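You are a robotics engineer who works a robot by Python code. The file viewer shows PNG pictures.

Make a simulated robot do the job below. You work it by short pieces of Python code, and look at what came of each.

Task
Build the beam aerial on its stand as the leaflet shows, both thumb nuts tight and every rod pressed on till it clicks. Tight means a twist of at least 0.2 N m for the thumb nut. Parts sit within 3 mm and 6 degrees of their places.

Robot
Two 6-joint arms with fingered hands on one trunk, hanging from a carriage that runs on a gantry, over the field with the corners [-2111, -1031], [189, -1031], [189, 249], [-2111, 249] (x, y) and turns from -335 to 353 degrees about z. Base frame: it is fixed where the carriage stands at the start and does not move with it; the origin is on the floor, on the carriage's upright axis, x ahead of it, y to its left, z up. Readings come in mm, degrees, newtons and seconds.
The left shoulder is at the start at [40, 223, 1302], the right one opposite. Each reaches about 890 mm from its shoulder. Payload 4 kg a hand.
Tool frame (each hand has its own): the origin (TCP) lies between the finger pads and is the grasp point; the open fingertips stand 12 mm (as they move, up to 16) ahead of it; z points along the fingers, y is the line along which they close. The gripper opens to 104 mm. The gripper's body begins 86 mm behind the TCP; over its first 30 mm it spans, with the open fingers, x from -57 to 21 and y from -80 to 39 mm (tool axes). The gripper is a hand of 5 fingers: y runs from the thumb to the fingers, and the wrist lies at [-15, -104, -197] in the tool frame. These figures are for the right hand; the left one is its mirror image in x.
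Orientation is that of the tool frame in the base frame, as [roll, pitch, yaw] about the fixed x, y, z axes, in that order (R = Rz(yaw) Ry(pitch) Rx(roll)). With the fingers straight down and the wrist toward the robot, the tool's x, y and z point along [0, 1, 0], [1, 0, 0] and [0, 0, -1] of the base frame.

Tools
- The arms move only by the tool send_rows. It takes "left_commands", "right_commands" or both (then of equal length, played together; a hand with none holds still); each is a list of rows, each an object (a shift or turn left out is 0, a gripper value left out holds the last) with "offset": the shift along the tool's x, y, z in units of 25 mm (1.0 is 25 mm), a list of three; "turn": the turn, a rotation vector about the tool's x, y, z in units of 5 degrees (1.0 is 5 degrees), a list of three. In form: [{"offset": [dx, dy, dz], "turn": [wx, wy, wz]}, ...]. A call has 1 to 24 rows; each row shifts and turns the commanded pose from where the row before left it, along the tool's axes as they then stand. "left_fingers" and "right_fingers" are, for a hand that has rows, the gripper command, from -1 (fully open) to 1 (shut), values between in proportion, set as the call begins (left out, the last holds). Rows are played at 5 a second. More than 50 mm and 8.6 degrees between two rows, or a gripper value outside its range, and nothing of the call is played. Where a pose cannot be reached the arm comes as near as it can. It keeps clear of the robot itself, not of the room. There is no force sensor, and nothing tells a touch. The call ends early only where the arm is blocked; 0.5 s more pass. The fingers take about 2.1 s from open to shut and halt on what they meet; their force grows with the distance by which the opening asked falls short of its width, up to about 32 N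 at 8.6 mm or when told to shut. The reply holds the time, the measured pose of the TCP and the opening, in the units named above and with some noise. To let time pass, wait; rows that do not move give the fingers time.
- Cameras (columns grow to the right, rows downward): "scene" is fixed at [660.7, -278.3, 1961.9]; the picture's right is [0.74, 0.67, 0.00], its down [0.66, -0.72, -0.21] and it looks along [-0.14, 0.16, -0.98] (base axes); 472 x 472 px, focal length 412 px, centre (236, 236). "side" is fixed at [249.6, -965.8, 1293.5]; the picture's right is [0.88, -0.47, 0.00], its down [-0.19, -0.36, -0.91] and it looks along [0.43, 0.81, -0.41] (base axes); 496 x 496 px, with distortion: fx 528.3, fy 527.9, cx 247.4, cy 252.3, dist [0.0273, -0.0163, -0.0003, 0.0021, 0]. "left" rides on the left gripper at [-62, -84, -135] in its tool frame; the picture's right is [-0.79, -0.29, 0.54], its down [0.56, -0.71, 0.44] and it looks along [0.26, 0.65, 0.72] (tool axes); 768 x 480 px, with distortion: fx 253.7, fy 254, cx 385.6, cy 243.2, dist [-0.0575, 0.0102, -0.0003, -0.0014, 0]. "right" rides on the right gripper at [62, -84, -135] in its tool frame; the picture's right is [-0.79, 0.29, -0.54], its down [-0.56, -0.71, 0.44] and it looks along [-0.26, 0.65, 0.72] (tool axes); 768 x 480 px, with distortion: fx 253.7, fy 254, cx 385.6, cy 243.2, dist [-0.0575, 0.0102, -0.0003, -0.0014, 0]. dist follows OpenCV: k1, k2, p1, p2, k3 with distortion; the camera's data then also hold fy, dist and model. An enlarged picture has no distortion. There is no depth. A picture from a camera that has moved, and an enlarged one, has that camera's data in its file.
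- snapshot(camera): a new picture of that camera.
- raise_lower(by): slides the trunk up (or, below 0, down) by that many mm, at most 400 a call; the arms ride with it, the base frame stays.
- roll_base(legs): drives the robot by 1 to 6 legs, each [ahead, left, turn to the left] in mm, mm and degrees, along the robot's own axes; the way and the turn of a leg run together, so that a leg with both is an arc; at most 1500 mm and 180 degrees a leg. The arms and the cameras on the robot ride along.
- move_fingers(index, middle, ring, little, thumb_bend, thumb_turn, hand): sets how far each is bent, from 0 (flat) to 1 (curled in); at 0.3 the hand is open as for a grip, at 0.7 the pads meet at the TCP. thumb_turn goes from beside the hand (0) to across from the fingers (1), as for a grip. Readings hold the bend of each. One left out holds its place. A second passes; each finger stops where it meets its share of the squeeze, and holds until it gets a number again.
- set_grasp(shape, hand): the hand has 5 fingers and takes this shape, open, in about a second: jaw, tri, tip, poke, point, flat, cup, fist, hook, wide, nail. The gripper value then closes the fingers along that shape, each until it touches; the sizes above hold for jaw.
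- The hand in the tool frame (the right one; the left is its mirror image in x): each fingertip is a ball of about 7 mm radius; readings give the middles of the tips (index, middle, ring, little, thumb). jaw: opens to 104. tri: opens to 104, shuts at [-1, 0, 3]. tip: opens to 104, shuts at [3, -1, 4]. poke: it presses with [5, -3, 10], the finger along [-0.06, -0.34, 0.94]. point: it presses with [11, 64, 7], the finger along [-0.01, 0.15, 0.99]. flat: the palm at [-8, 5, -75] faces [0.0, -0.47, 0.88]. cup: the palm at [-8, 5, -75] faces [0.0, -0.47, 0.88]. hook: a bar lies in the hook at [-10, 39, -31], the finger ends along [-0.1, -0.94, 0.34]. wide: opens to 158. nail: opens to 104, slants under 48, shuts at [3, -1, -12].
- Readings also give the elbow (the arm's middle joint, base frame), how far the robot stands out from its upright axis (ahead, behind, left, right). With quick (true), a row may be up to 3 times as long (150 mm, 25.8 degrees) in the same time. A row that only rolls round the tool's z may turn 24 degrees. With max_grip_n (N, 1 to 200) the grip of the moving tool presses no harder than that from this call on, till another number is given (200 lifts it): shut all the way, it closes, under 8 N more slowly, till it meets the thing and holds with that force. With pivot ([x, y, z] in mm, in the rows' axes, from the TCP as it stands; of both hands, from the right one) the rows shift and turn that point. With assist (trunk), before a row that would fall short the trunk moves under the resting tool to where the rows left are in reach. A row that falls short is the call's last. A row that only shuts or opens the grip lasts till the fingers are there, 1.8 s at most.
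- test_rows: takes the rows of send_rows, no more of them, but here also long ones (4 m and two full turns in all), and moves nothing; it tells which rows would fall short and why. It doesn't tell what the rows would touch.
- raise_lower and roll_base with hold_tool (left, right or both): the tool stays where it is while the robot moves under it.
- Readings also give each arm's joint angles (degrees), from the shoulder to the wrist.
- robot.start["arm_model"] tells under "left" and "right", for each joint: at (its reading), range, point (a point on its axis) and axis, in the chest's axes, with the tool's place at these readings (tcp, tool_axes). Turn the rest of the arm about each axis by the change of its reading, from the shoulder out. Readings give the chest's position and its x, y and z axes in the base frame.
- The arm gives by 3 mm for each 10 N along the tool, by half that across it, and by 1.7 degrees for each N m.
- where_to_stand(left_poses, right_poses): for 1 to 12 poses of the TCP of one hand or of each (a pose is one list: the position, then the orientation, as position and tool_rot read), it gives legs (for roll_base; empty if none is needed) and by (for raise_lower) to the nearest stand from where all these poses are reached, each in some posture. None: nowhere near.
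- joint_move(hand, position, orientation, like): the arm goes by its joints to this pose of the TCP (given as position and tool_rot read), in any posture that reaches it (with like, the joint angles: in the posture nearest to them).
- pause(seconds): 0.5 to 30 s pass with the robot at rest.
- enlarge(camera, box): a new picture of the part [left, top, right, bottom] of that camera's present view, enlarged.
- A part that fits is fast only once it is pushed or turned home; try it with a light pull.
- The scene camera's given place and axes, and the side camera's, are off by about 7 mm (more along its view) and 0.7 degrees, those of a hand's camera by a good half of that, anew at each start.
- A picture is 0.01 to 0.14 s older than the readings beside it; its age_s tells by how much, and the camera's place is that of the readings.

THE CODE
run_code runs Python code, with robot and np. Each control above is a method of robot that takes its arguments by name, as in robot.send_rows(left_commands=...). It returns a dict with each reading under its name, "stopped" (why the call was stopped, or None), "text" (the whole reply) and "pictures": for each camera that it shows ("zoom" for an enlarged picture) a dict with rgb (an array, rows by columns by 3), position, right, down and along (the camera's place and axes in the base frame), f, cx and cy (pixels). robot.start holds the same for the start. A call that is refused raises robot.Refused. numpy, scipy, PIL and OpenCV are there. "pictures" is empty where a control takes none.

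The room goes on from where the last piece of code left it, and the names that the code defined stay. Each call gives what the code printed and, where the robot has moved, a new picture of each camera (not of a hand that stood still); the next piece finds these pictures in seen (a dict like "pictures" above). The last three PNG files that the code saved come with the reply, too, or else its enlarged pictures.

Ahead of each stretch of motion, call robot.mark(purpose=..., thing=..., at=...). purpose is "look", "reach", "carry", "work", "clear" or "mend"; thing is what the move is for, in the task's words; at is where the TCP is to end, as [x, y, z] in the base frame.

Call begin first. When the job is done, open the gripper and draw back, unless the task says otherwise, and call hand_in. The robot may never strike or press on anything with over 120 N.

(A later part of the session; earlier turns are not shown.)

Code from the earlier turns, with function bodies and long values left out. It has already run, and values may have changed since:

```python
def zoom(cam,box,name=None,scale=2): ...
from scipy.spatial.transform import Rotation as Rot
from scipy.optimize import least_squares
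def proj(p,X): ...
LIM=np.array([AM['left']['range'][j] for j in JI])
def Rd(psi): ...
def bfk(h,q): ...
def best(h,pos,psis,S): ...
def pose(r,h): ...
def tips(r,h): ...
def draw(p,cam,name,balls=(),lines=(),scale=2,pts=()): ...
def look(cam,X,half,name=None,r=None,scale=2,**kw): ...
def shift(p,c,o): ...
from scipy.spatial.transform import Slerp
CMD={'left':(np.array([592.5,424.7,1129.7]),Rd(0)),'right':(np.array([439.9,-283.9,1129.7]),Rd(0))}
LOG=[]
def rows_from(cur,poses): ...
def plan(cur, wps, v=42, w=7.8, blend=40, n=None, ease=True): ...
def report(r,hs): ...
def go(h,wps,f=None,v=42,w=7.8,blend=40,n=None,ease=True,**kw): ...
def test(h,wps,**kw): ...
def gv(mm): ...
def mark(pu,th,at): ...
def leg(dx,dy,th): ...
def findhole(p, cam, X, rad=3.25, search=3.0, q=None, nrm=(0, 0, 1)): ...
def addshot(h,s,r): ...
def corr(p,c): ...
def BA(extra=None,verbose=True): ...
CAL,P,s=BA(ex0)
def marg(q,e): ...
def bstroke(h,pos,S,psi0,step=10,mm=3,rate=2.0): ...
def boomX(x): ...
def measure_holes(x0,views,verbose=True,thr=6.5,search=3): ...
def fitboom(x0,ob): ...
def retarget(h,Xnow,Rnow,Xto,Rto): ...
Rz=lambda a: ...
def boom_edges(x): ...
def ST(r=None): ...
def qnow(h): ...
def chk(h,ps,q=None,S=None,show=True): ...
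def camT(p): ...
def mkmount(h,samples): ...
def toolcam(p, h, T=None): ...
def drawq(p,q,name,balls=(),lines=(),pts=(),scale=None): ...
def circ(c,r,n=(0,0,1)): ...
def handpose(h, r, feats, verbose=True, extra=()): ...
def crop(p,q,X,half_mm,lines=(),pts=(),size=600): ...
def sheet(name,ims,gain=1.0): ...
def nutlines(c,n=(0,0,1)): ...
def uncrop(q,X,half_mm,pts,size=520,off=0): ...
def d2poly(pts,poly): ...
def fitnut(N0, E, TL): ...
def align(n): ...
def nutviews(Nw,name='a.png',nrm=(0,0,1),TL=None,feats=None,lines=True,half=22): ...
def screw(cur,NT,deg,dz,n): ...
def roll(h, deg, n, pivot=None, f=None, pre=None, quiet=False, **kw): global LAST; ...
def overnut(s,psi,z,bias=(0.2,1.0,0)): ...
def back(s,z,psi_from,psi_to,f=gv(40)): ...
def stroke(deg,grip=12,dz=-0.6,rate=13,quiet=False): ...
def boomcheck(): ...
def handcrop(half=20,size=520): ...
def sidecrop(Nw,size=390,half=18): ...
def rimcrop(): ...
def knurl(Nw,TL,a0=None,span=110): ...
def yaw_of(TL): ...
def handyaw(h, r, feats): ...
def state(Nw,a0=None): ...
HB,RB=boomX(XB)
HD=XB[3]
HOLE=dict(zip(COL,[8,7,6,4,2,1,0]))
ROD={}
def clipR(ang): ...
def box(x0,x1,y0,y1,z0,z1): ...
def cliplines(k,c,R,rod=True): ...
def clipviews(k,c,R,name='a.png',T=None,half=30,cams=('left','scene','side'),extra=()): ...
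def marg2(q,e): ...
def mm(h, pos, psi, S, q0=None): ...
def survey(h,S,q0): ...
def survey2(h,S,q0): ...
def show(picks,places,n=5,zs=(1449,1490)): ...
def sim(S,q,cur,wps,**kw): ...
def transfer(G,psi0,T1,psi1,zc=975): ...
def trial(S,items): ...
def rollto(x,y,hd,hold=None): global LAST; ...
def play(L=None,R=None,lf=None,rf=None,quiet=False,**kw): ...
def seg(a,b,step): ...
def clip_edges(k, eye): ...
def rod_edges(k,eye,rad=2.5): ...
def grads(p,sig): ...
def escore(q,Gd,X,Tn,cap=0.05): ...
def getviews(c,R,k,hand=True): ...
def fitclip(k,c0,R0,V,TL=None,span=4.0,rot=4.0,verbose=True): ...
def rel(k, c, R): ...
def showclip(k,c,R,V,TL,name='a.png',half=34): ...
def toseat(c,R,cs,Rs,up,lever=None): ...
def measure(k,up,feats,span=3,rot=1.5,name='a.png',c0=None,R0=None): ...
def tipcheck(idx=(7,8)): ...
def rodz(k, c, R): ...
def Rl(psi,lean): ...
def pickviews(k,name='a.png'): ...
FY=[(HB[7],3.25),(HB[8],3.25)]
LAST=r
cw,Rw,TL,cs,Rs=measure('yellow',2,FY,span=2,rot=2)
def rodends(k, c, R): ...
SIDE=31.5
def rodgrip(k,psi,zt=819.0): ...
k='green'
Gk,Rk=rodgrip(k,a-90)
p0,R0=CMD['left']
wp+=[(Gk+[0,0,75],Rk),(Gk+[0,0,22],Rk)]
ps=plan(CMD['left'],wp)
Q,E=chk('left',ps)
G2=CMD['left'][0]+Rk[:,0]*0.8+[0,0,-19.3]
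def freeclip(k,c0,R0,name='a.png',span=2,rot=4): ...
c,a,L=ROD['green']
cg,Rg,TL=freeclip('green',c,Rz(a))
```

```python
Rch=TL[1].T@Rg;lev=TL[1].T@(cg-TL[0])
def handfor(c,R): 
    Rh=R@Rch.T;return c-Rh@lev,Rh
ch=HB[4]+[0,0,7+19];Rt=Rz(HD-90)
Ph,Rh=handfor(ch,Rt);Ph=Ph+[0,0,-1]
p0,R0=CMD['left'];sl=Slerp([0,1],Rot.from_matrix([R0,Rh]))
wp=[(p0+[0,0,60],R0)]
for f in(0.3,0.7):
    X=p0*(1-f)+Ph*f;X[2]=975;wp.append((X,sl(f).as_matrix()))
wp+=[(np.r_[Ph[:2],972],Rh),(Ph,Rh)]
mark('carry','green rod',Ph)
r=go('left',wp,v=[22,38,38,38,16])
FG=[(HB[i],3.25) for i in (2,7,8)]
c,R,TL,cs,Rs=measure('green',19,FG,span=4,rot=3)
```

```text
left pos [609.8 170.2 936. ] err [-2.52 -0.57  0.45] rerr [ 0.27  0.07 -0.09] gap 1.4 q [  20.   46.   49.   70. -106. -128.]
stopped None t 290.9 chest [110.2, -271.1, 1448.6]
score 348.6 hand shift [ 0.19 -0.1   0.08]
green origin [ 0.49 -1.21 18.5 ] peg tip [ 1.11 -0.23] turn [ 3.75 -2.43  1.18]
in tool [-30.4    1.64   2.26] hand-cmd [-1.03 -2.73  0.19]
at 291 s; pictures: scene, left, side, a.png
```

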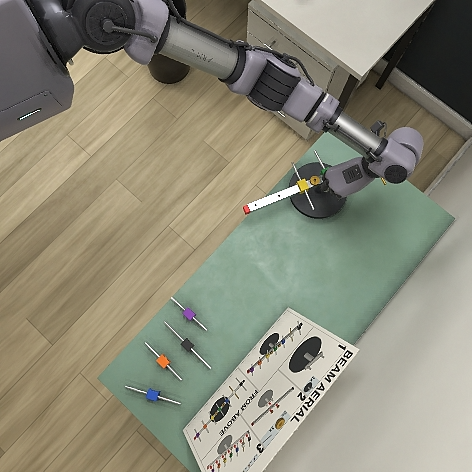

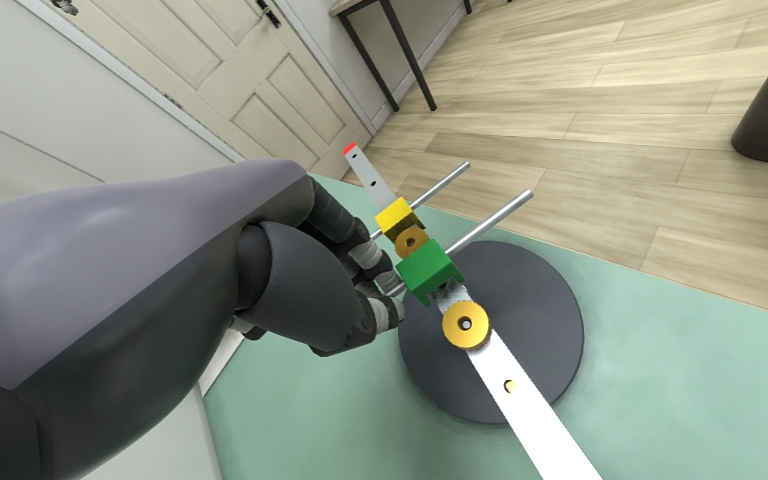

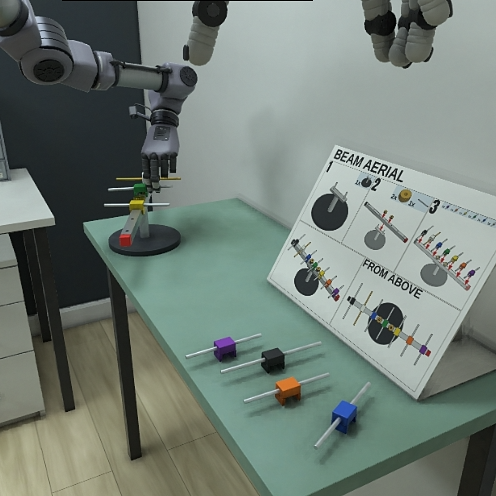

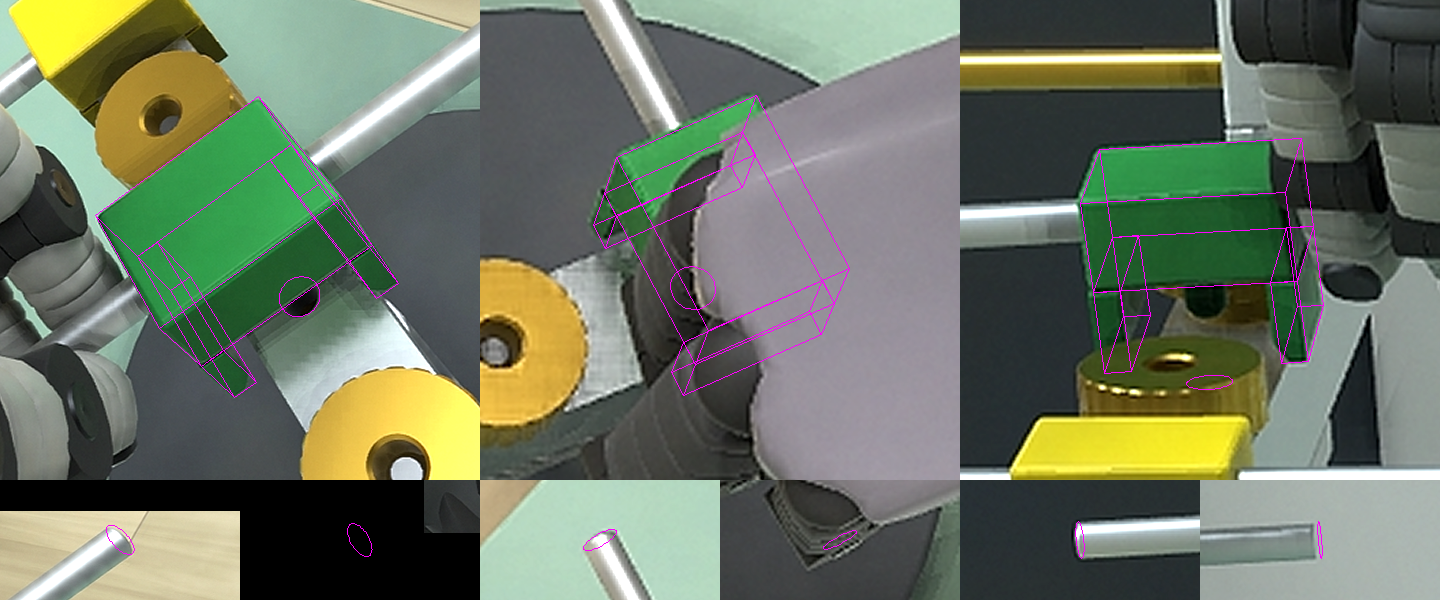

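```python
lev=TL[1].T@(c-TL[0])
A=toseat(c,R,cs,Rs,14,lever=lev);B=toseat(c,R,cs,Rs,9.5,lever=lev)
mark('carry','green rod',B[0])
r=play(L=[A,A,B])
c,R,TL,cs,Rs=measure('green',9.5,FG,span=2,rot=2)
```

```text
left pos [609.3 169.7 927.9] err [-2.84 -1.83  2.56] rerr [ 0.53 -0.62 -0.32] gap 1.4 q [  39.   41.   20.   53. -106. -144.]
stopped None t 292.2 chest [110.1, -271.1, 1448.5]
score 366.6 hand shift [ 0.35 -0.26 -0.05]
green origin [-1.51 -0.99 10.99] peg tip [-1.33 -0.81] turn [ 0.66 -0.68 -0.2 ]
in tool [-30.71   1.46   2.24] hand-cmd [-2.67 -3.32  1.89]
at 292 s; pictures: scene, left, side, a.png
```

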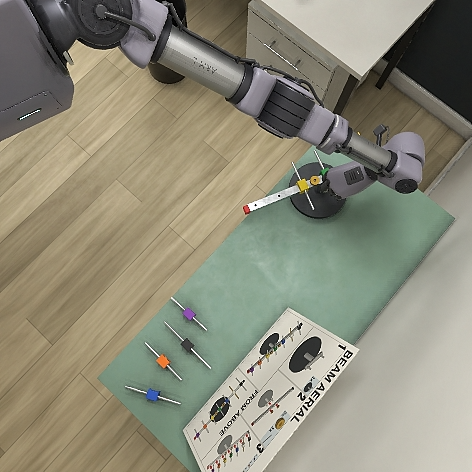

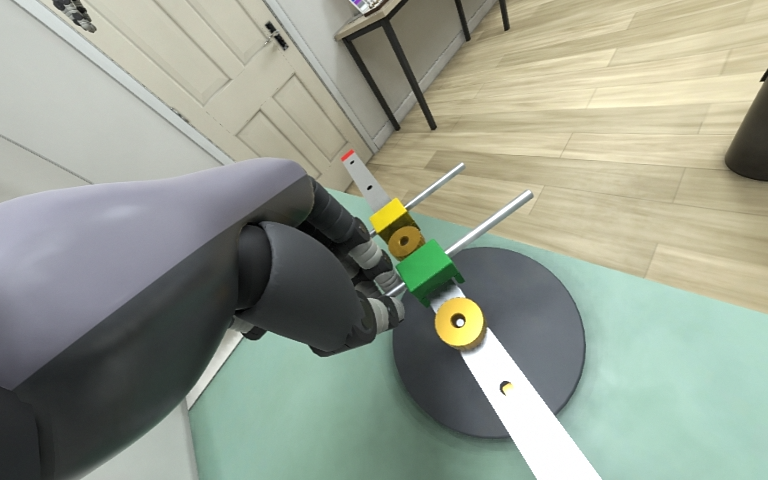

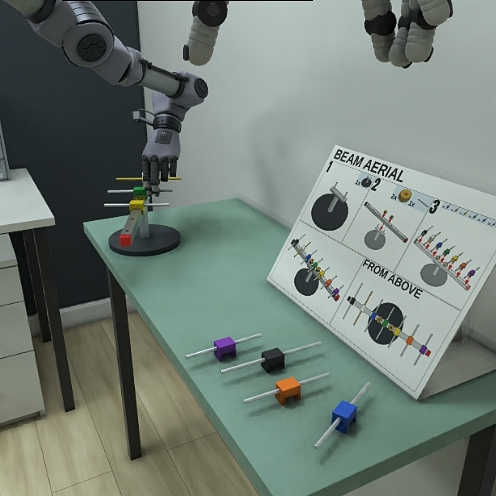

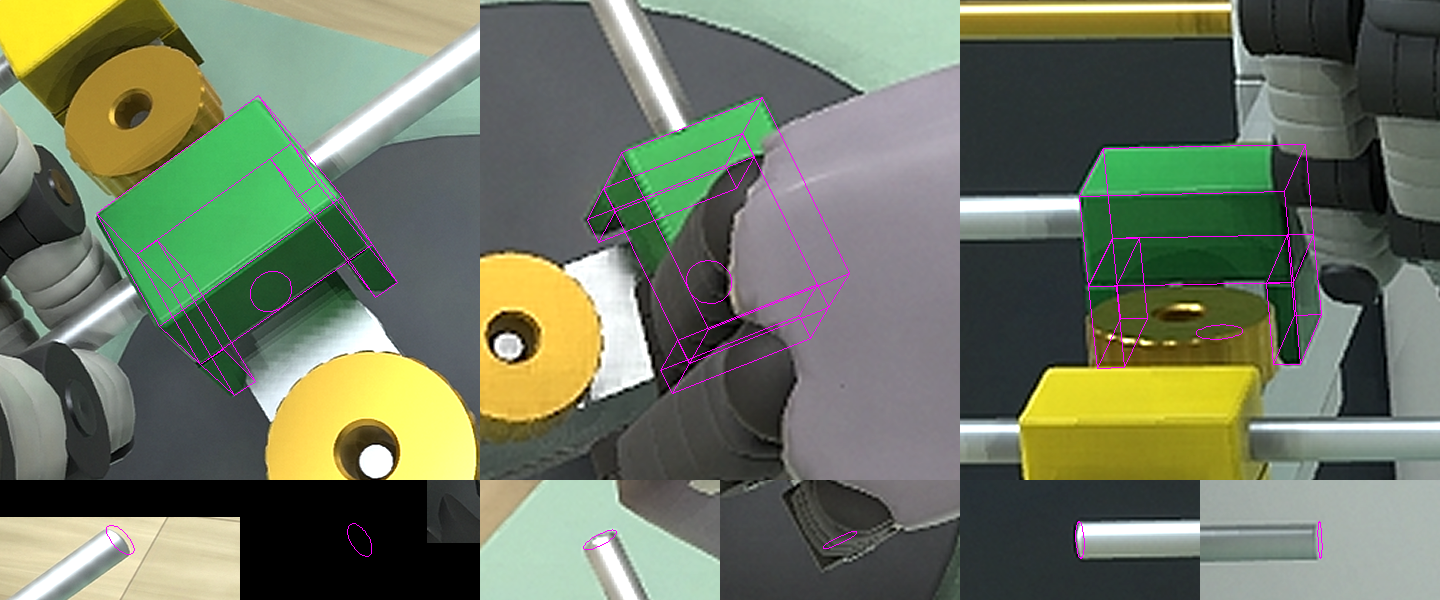

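```python
lev=TL[1].T@(c-TL[0])
ps=[toseat(c,R,cs,Rs,u,lever=lev) for u in (10,8,6,4,2,1,0)]
Q,E=chk('left',ps);print(Q.round(1),np.round(E,2),LIM)
print(LAST['trunk travel left (down, up)'])
```

```text
left 7 rows; max err 37.4 min margin [ 94.  62.  15. 102.   3.  26.] min|J6| 108.0 max step 20.0 end [  28.   41.   37.   62. -112. -136.]
[[  28.5   41.7   36.9   62.3 -112.5 -135.5]
 [  40.7   39.7   16.9   50.9 -108.  -145.5]
 [  28.2   41.4   36.9   62.2 -112.4 -135.8]
 [  40.4   39.4   16.9   50.8 -107.8 -145.8]
 [  28.    41.1   36.9   62.  -112.3 -136.1]
 [  40.1   39.2   16.9   50.8 -107.8 -146. ]
 [  27.8   41.    36.9   61.9 -112.3 -136.2]] [29.17 24.89 32.46 28.01 35.73 30.37 37.36] [[ -66.  170.]
 [ -23.  147.]
 [   2.  144.]
 [-164.  164.]
 [-115.  115.]
 [-172.  172.]]
[-622.0, 178.0]
at 292 s; pictures: none, as the robot has not moved
```

```python
print(robot.test_rows(left_commands=rows_from(CMD['left'],ps))['text'])
S0=ST()[0]
for d in [(0,0,0,-30),(0,0,0,-60),(25,20,0,0),(40,30,0,0),(0,40,0,0),(40,0,0,0),(0,0,-5,0),(0,0,0,40)]:
    S=np.array([S0+d]);print(d,end=' ');Q,E=chk('left',[ps[0]]*3+ps,S=S,q=np.array([20,46,49,70,-106,-128.]),show=False);print(Q[-1].round(),round(E[-1],1))
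print(LAST['text'])
```

```text
left hand would fall short: row 1, 4 (row 1: the arm is stretched; short by 4.0 mm and 1.0 degrees; the last pose is in reach with the trunk moved by -50.0 mm; with assist the robot looks for a place from which the rows are in reach)
left fingertips at the last pose, as now bent (base frame): [[605.0, 169.0, 913.0], [620.0, 162.0, 912.0], [646.0, 162.0, 979.0], [662.0, 156.0, 983.0], [619.0, 180.0, 914.0]]
(0, 0, 0, -30) [  37.   42.   25.   56. -110. -140.] 3.7
(0, 0, 0, -60) [  27.   46.   43.   68. -115. -129.] 0.0
(25, 20, 0, 0) [  23.   42.   42.   67. -108. -131.] 0.0
(40, 30, 0, 0) [  14.   44.   54.   75. -107. -125.] 0.0
(0, 40, 0, 0) [  35.   38.   27.   57. -107. -137.] 0.0
(40, 0, 0, 0) [  20.   44.   43.   70. -108. -133.] 0.0
(0, 0, -5, 0) [  38.   44.   11.   55. -105. -149.] 24.6
(0, 0, 0, 40) [  42.   36.    9.   46. -105. -153.] 68.9
clock: 292.2
left_position: [609.3, 169.7, 927.9]
left_tool_rot: [176.4, 4.1, -32.4]
left_finger_gap: 1.4
left_shape: tri
left_bend: [0.7, 0.71, 1.0, 1.0, 0.68, 1.0]
left_fingertips: [[-5.5, 6.0, 3.6], [9.5, 3.6, 3.9], [27.3, -4.1, -65.9], [42.6, -7.2, -71.4], [-0.3, -10.0, 2.2]]
left_joint angles: [38.8, 41.1, 0.0, 19.9, 53.3, -105.8, -143.7]
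left_elbow: [466.3, 80.0, 1266.0]
right_position: [433.2, -683.0, 1277.8]
right_tool_rot: [-180.0, -0.1, 71.1]
right_finger_gap: 103.5
right_shape: jaw
right_bend: [0.3, 0.3, 0.3, 0.3, 0.3, 0.98]
right_fingertips: [[10.9, 57.7, 3.4], [-9.9, 58.4, 4.3], [-31.5, 59.0, 0.1], [-54.4, 54.0, -18.5], [-0.4, -59.0, 1.5]]
right_joint angles: [30.9, 46.0, 0.0, 127.0, -130.7, 109.3, -152.7]
right_elbow: [134.7, -779.3, 1260.9]
left joints allow a turn about the tool's z of: [0.0, -10.0]
trunk travel left (down, up): [-622.0, 178.0]
robot x, y, heading: [110.3, -271.8, -19.0]
stands out: [516.0, 94.0, 745.0, 551.0]
chest position: [110.1, -271.1, 1448.5]
chest axes: [[0.9459, -0.3244, 0.0], [0.3244, 0.9459, 0.0], [0.0, 0.0, 1.0]]
at 292 s; pictures: scene, side
```

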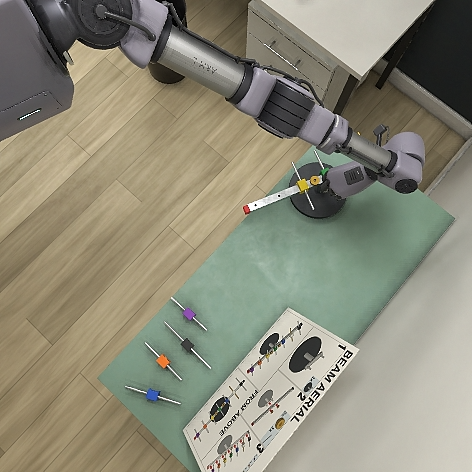

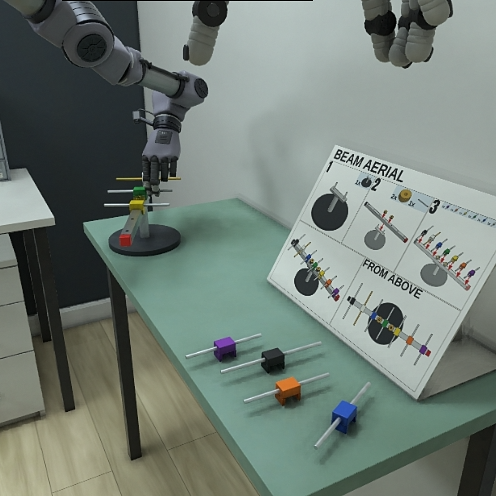

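```python
mark('carry','green rod',CMD['left'][0])
S0=ST()[0];r=rollto(S0[0]+40,S0[1]+30,S0[2],hold='left')
print(LAST['left_joint angles'],LAST['left_tool_rot'])
c,R,TL,cs,Rs=measure('green',11,FG,span=3,rot=2)
```

```text
stopped None [[ 110.2  -271.2   -18.93 1448.5 ]] [609.4, 169.6, 927.9] [433.2, -683.0, 1277.7]
[38.8, 41.1, 0.0, 19.9, 53.3, -105.8, -143.7] [176.4, 4.1, -32.4]
score 371.0 hand shift [ 0.56 -0.08  0.08]
green origin [-1.22 -0.92 10.74] peg tip [-1.06 -1.27] turn [-1.33 -0.62 -0.17]
in tool [-30.63   1.57   2.65] hand-cmd [ 0.39 -1.31 -0.5 ]
at 293 s; pictures: scene, side, a.png
```

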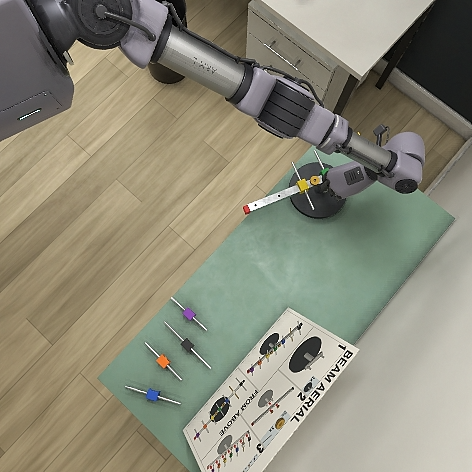

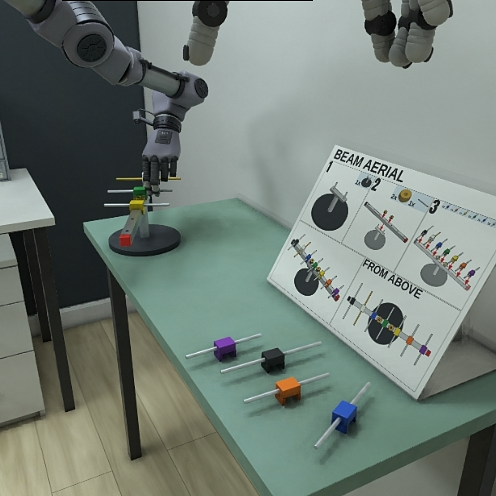

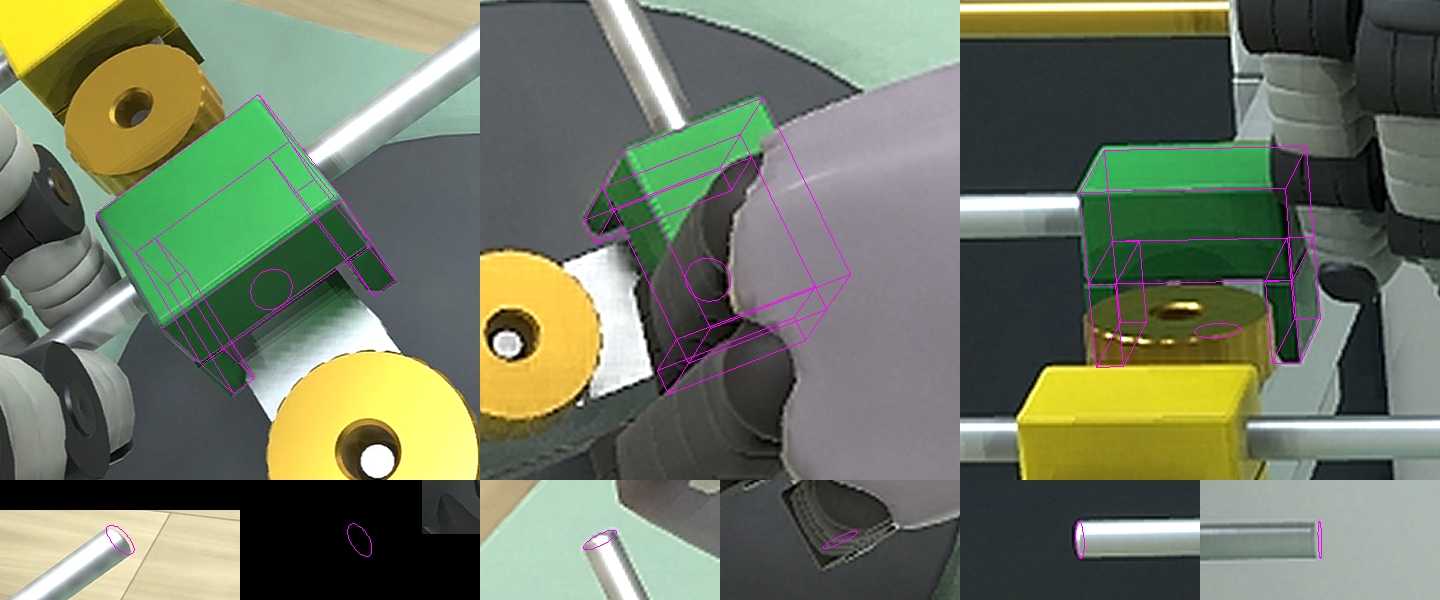

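```python
print(LAST['text'][:900])
```

```text
clock: 292.6
left_position: [609.4, 169.6, 927.9]
left_tool_rot: [176.4, 4.1, -32.4]
left_finger_gap: 1.4
left_shape: tri
left_bend: [0.7, 0.71, 1.0, 1.0, 0.68, 1.0]
left_fingertips: [[-5.5, 6.0, 3.6], [9.5, 3.6, 3.9], [27.3, -4.1, -65.9], [42.6, -7.2, -71.4], [-0.3, -10.0, 2.2]]
left_joint angles: [38.8, 41.1, 0.0, 19.9, 53.3, -105.8, -143.7]
left_elbow: [466.3, 80.0, 1266.0]
right_position: [433.2, -683.0, 1277.7]
right_tool_rot: [-180.0, -0.1, 71.1]
right_finger_gap: 103.5
right_shape: jaw
right_bend: [0.3, 0.3, 0.3, 0.3, 0.3, 0.98]
right_fingertips: [[10.9, 57.7, 3.4], [-9.9, 58.4, 4.3], [-31.5, 59.0, 0.1], [-54.4, 54.0, -18.5], [-0.4, -59.0, 1.5]]
right_joint angles: [30.9, 46.0, 0.0, 127.0, -130.7, 109.3, -152.7]
right_elbow: [134.7, -779.3, 1260.9]
trunk travel left (down, up): [-622.0, 178.0]
robot x, y, heading: [110.3, -271.8, -19.0]
stands out: [516.0, 94.0, 745.0, 551.0]
ches
at 293 s; pictures: none, as the robot has not moved
```

```python
print(LAST['text'][880:])
p0,R0=CMD['left']
for d in ([0,0,0],[0,0,4],[0,0,8],[-3,-2,4]):
    print(d,robot.test_rows(left_commands=rows_from(CMD['left'],[(p0+d,R0)]))['text'][:330])
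```

```text
, 745.0, 551.0]
chest position: [110.2, -271.2, 1448.5]
chest axes: [[0.9459, -0.3244, 0.0], [0.3244, 0.9459, 0.0], [0.0, 0.0, 1.0]]
cut short: leg 1
[0, 0, 0] every row is in reach
left fingertips at the last pose, as now bent (base frame): [[601.0, 168.0, 925.0], [615.0, 161.0, 924.0], [641.0, 160.0, 992.0], [656.0, 154.0, 996.0], [615.0, 178.0, 926.0]]
[0, 0, 4] every row is in reach
left fingertips at the last pose, as now bent (base frame): [[601.0, 168.0, 929.0], [615.0, 161.0, 928.0], [641.0, 160.0, 996.0], [656.0, 154.0, 1000.0], [615.0, 178.0, 930.0]]
[0, 0, 8] every row is in reach
left fingertips at the last pose, as now bent (base frame): [[601.0, 168.0, 934.0], [615.0, 161.0, 932.0], [641.0, 160.0, 1000.0], [656.0, 154.0, 1004.0], [615.0, 178.0, 934.0]]
[-3, -2, 4] every row is in reach
left fingertips at the last pose, as now bent (base frame): [[598.0, 166.0, 929.0], [613.0, 159.0, 928.0], [638.0, 158.0, 996.0], [653.0, 152.0, 1000.0], [612.0, 176.0, 930.0]]
at 293 s; pictures: scene, side
```

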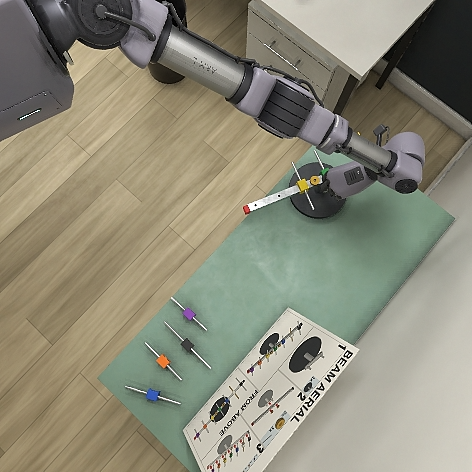

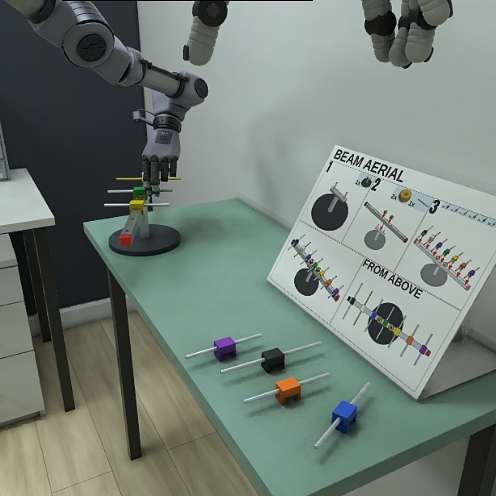

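```python
p0,R0=CMD['left']
mark('mend','green rod',p0+[0,0,8])
r=play(L=[(p0+[0,0,4],R0),(p0+[0,0,8],R0)])
S0=ST()[0];r=rollto(S0[0]+40,S0[1]+30,S0[2],hold='left')
print(LAST['left_joint angles'],LAST['left_tool_rot'],LAST['text'][-60:])
c,R,TL,cs,Rs=measure('green',18,FG,span=4,rot=2)
```

```text
left pos [610.  169.  935.4] err [ 0.6 -0.6 -0.5] rerr [-0.   0.  -0.1] gap 1.1 q [  30.   43.   35.   62. -109. -136.]
stopped None t 293.5 chest [110.1, -271.2, 1448.2]
stopped None [[ 150.5  -242.5   -18.84 1449.3 ]] [609.3, 170.9, 936.5] [475.1, -651.7, 1277.3]
[6.8, 48.7, 0.0, 65.9, 82.2, -105.2, -118.1] [176.4, 4.1, -32.3] 0.3229, -0.0001], [0.3229, 0.9464, 0.0], [0.0001, 0.0, 1.0]]
score 87.6 hand shift [ 0.02  0.11 -0.11]
green origin [-0.84 -5.53 18.68] peg tip [-1.42 -4.9 ] turn [ 2.41  2.25 -0.76]
in tool [-28.08   7.01   2.35] hand-cmd [-0.45 -0.96 -1.62]
at 295 s; pictures: scene, right, left, side, a.png
```

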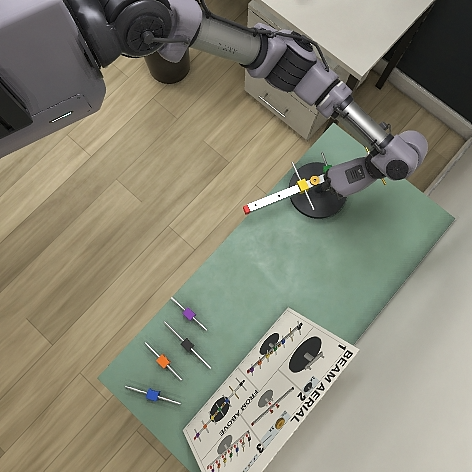

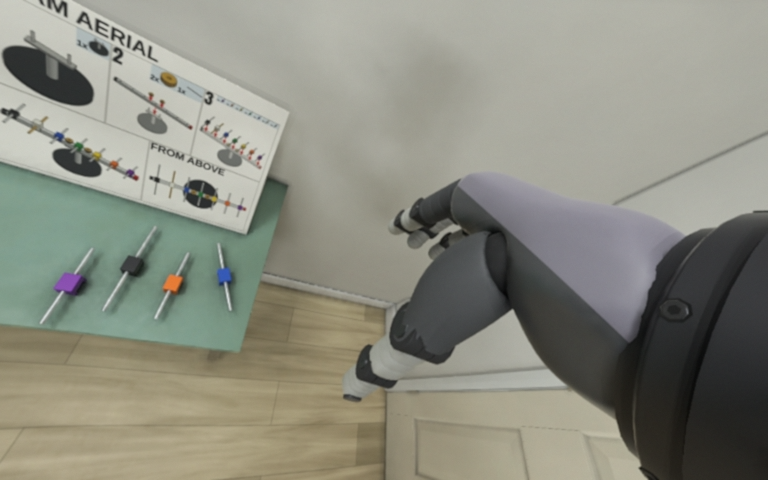

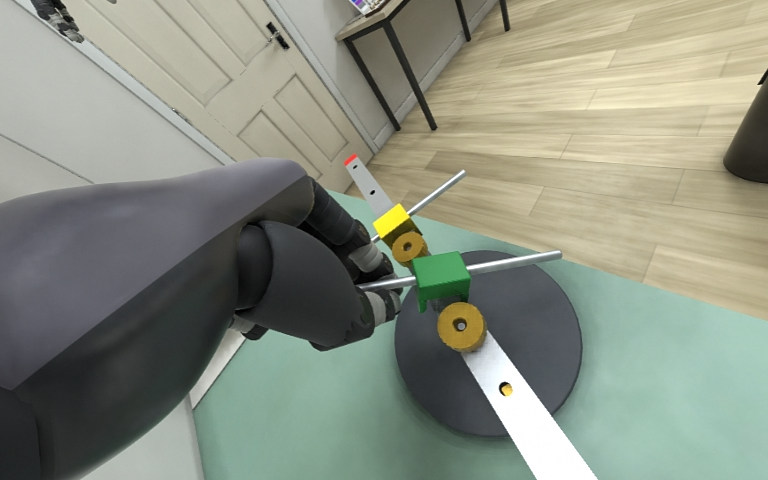

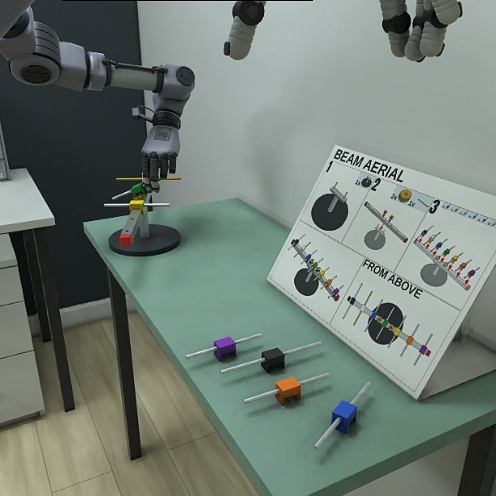

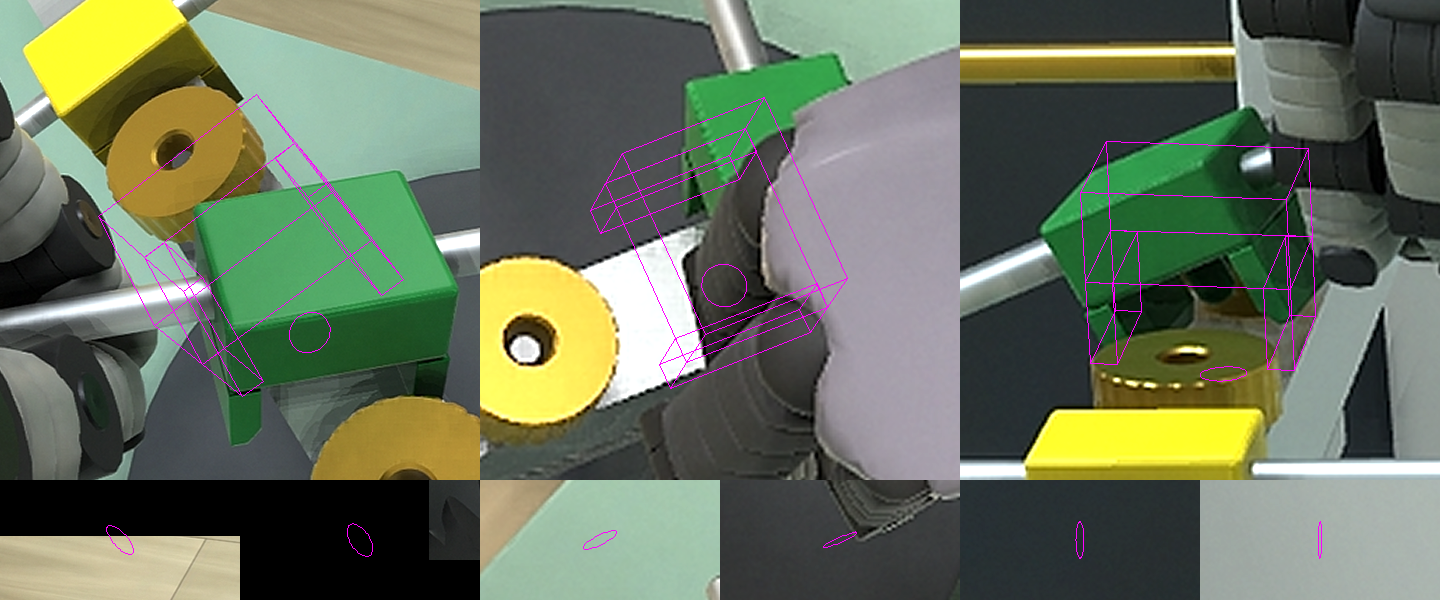

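```python
print(LAST['left_fingertips'],LAST['left_bend'])
for l in LOG[-7:]:print(l['clock'],l['left_fingertips'][0],l['left_fingertips'][1],l['left_fingertips'][4],l['left_bend'])
p=zoom('left',[320,200,580,362]);draw(p,'left','a.png',scale=1.6)
p=look('side',HB[4]+[10,0,20],42,'b.png')
p=look('scene',HB[4]+[0,0,20],40,'c.png')
```

```text
[[-5.8, 3.3, 3.0], [9.7, 1.0, 3.3], [27.3, -4.1, -65.9], [42.6, -7.2, -71.4], [0.0, -5.0, 0.5]] [0.71, 0.72, 1.0, 1.0, 0.71, 1.0]
285.1 [-6.9, 19.9, 4.1] [9.5, 19.5, 3.9] [1.3, -20.1, 3.1] [0.6, 0.6, 0.95, 0.96, 0.6, 1.0]
286.8 [-6.0, 7.1, 5.0] [10.2, 5.3, 3.7] [-0.3, -10.0, 2.2] [0.7, 0.71, 0.98, 0.99, 0.68, 1.0]
290.9 [-5.5, 6.0, 3.6] [9.5, 3.6, 3.9] [-0.3, -10.0, 2.2] [0.7, 0.71, 1.0, 1.0, 0.68, 1.0]
292.2 [-5.5, 6.0, 3.6] [9.5, 3.6, 3.9] [-0.3, -10.0, 2.2] [0.7, 0.71, 1.0, 1.0, 0.68, 1.0]
292.6 [-5.5, 6.0, 3.6] [9.5, 3.6, 3.9] [-0.3, -10.0, 2.2] [0.7, 0.71, 1.0, 1.0, 0.68, 1.0]
293.5 [-5.5, 6.0, 3.6] [9.5, 3.6, 3.9] [-0.3, -10.0, 2.2] [0.7, 0.71, 1.0, 1.0, 0.68, 1.0]
295.4 [-5.8, 3.3, 3.0] [9.7, 1.0, 3.3] [0.0, -5.0, 0.5] [0.71, 0.72, 1.0, 1.0, 0.71, 1.0]
at 295 s; pictures: a.png, b.png, c.png
```

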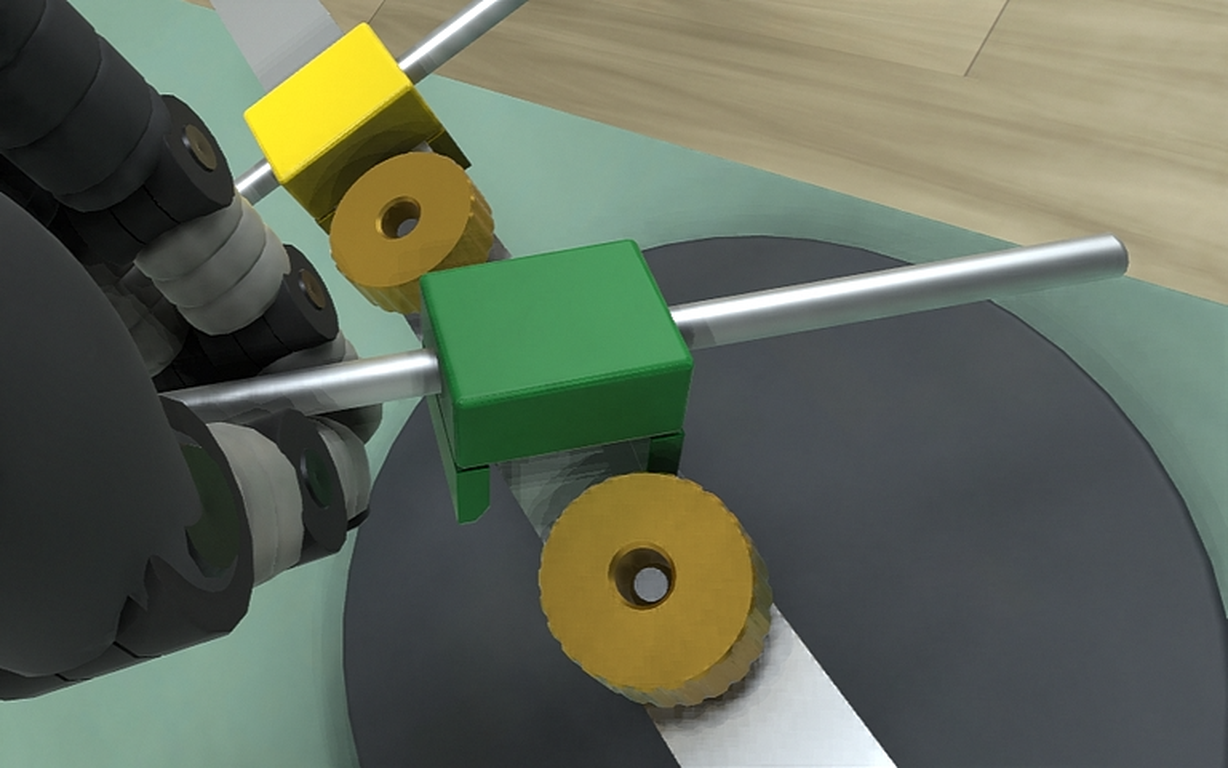

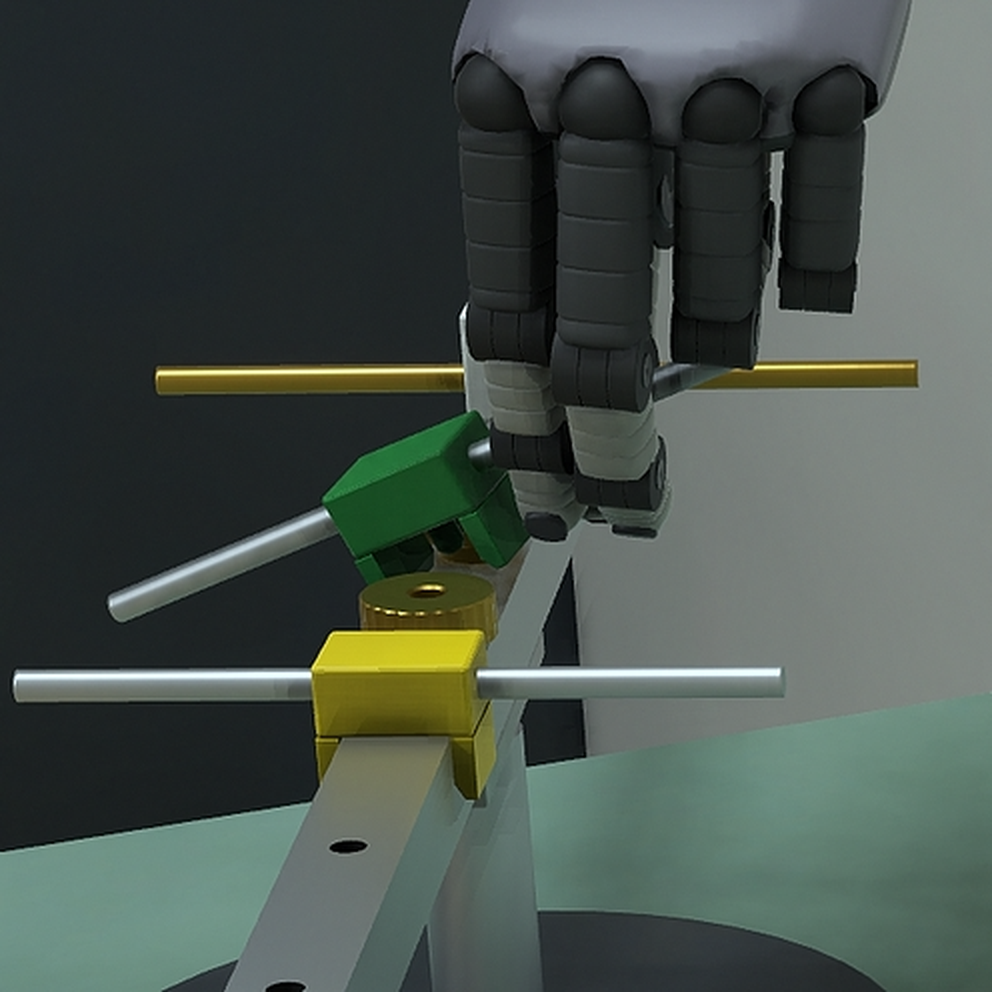

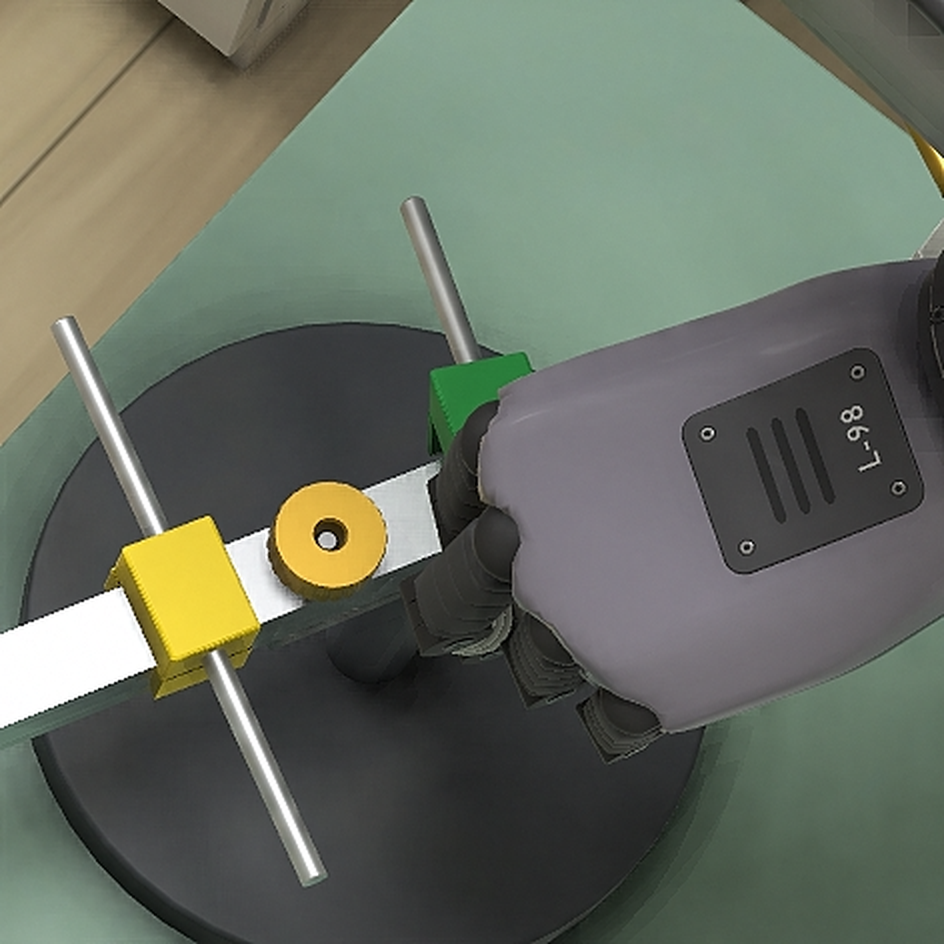

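```python
TL=handpose('left',LAST,FG)
print(boomcheck())
```

```text
  feat [613.79 244.97 909.3 ] [ 6.5  12.48] 12.6
  feat [525.55  60.71 909.3 ] [-2.17 -3.69] 11.6
  feat [496.13  -0.71 909.3 ] [-2.23 -4.05] 10.3
hand [608.81 169.81 934.97] corr [ 0.03 -0.03  0.05 -0.49 -1.09 -1.53] n 3 res 0.06
[(7, [0.23, -0.25]), (8, [0.32, -0.28])]
at 295 s; pictures: 1115_zoom.png, 1116_zoom.png, 1118_zoom.png
```

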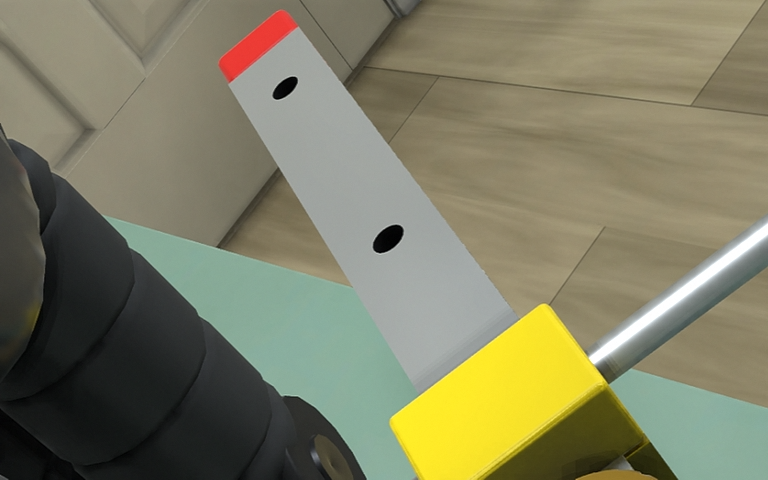

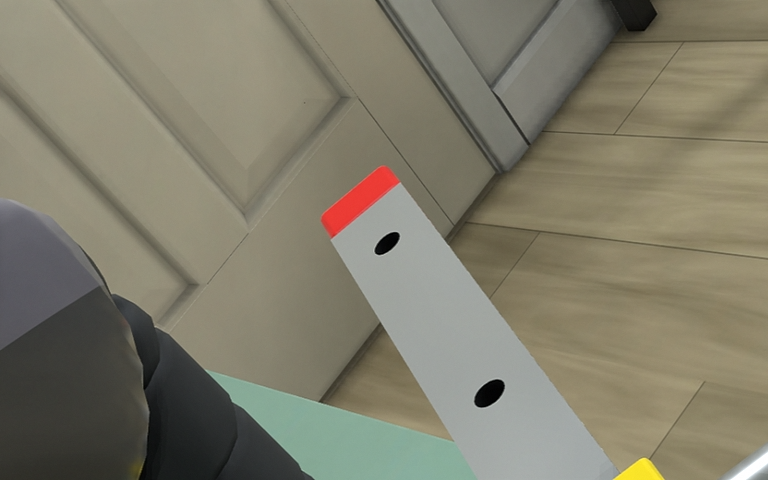

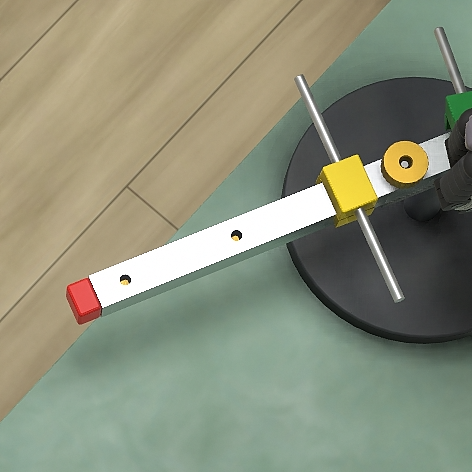

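```python
pl=zoom('left',[320,200,580,362]);psd=look('side',HB[4]+[10,0,20],42)
ql=toolcam(pl,'left',TL);qs=corr(psd,CAL['side']);hx,hy,top=14.3,10.9,6.3;Lh=ROD['green'][2]/2
# clip frame: x across (toward the hand), y toward the black end
obs=[(ql,[hx,-hy,top],np.array([420,275])/1.6),(ql,[-hx,-hy,top],np.array([636,239])/1.6),(ql,[-hx,hy,top],np.array([694,364])/1.6),(ql,[hx,hy,top],np.array([457,405])/1.6),(ql,[hx,hy,-19.1],np.array([459,521])/1.6),(ql,[-Lh,0,0],np.array([1118,256])/1.6),
(qs,[-hx,-hy,top],np.array([322,499])/2),(qs,[-hx,hy,top],np.array([357,460])/2),(qs,[hx,hy,top],np.array([476,410])/2),(qs,[-Lh,0,0],np.array([116,608])/2)]
Rb=Rz(HD-90)
def f(x):
    R=Rb@Rot.from_rotvec(np.radians(x[3:])).as_matrix();c=HB[4]+Rb@x[:3]
    return np.concatenate([proj(q,c+R@X)-uv for q,X,uv in obs])
s=least_squares(f,[0,0,25,0,-24,0],loss='soft_l1');print(s.x,np.abs(s.fun).max())
R=Rb@Rot.from_rotvec(np.radians(s.x[3:])).as_matrix();c=HB[4]+Rb@s.x[:3]
V=getviews(c,R,'green');c,R,TL2=fitclip('green',c,R,V,TL,span=1,rot=1);showclip('green',c,R,V,TL2,'a.png')
inb=lambda X:(Rb.T@(X-HB[4])).round(1)
print('origin',inb(c),'rot',np.degrees(Rot.from_matrix(Rb.T@R).as_rotvec()))
for sx in(-1,1):
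    for sy in(-1,1):print('foot',sx,sy,inb(c+R@[sx*hx,sy*hy,-19.1]),inb(c+R@[sx*12.5,sy*hy,-19.1]))
print('peg',inb(c+R@[0,0,-15]))
for x_ in(-Lh,14.3,25,31,41,55,Lh):X=c+R@[x_,0,0];print(x_,inb(X),'tool',(TL2[1].T@(X-TL2[0])).round(1))
print('tips',[inb(TL2[0]+TL2[1]@np.array(t)) for t in LAST['left_fingertips']],'tcp',inb(TL2[0]))
```

```text
[ -6.76   7.22  22.63   3.5  -25.39 -14.  ] 2.3702257603307544
score 363.8 hand shift [-0.56  0.4   0.08]
origin [-7.   7.3 22.8] rot [  4.47 -25.66 -13.34]
foot -1 -1 [-13.4   0.6  -1.7] [-11.8   0.2  -1. ]
foot -1 1 [-8.9 21.8  1. ] [-7.4 21.4  1.8]
foot 1 -1 [11.6 -6.2 10.3] [10.  -5.8  9.5]
foot 1 1 [16.1 14.9 13. ] [14.5 15.4 12.3]
peg [-0.5  7.7  9.3]
-74.01357831312012 [-71.8  25.1  -8.3] tool [-98.9 -17.7  40.2]
14.3 [ 5.5  3.9 28.8] tool [-22.5  -3.   -1.6]
25 [14.9  1.3 33.3] tool [-13.2  -1.2  -6.7]
31 [20.1 -0.1 35.8] tool [-8.  -0.2 -9.5]
41 [28.9 -2.5 40. ] tool [  0.6   1.5 -14.3]
55 [41.1 -5.9 45.9] tool [ 12.7   3.8 -20.9]
74.01357831312012 [ 57.8 -10.4  53.9] tool [ 29.2   7.  -29.9]
tips [array([21. , -4.5, 23.4]), array([36.5, -4. , 21.8]), array([59.9,  2.7, 89.2]), array([75.9,  4.3, 93.3]), array([27.8,  3.2, 24.9])] tcp [27.3 -1.7 25.8]
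at 295 s; pictures: a.png
```

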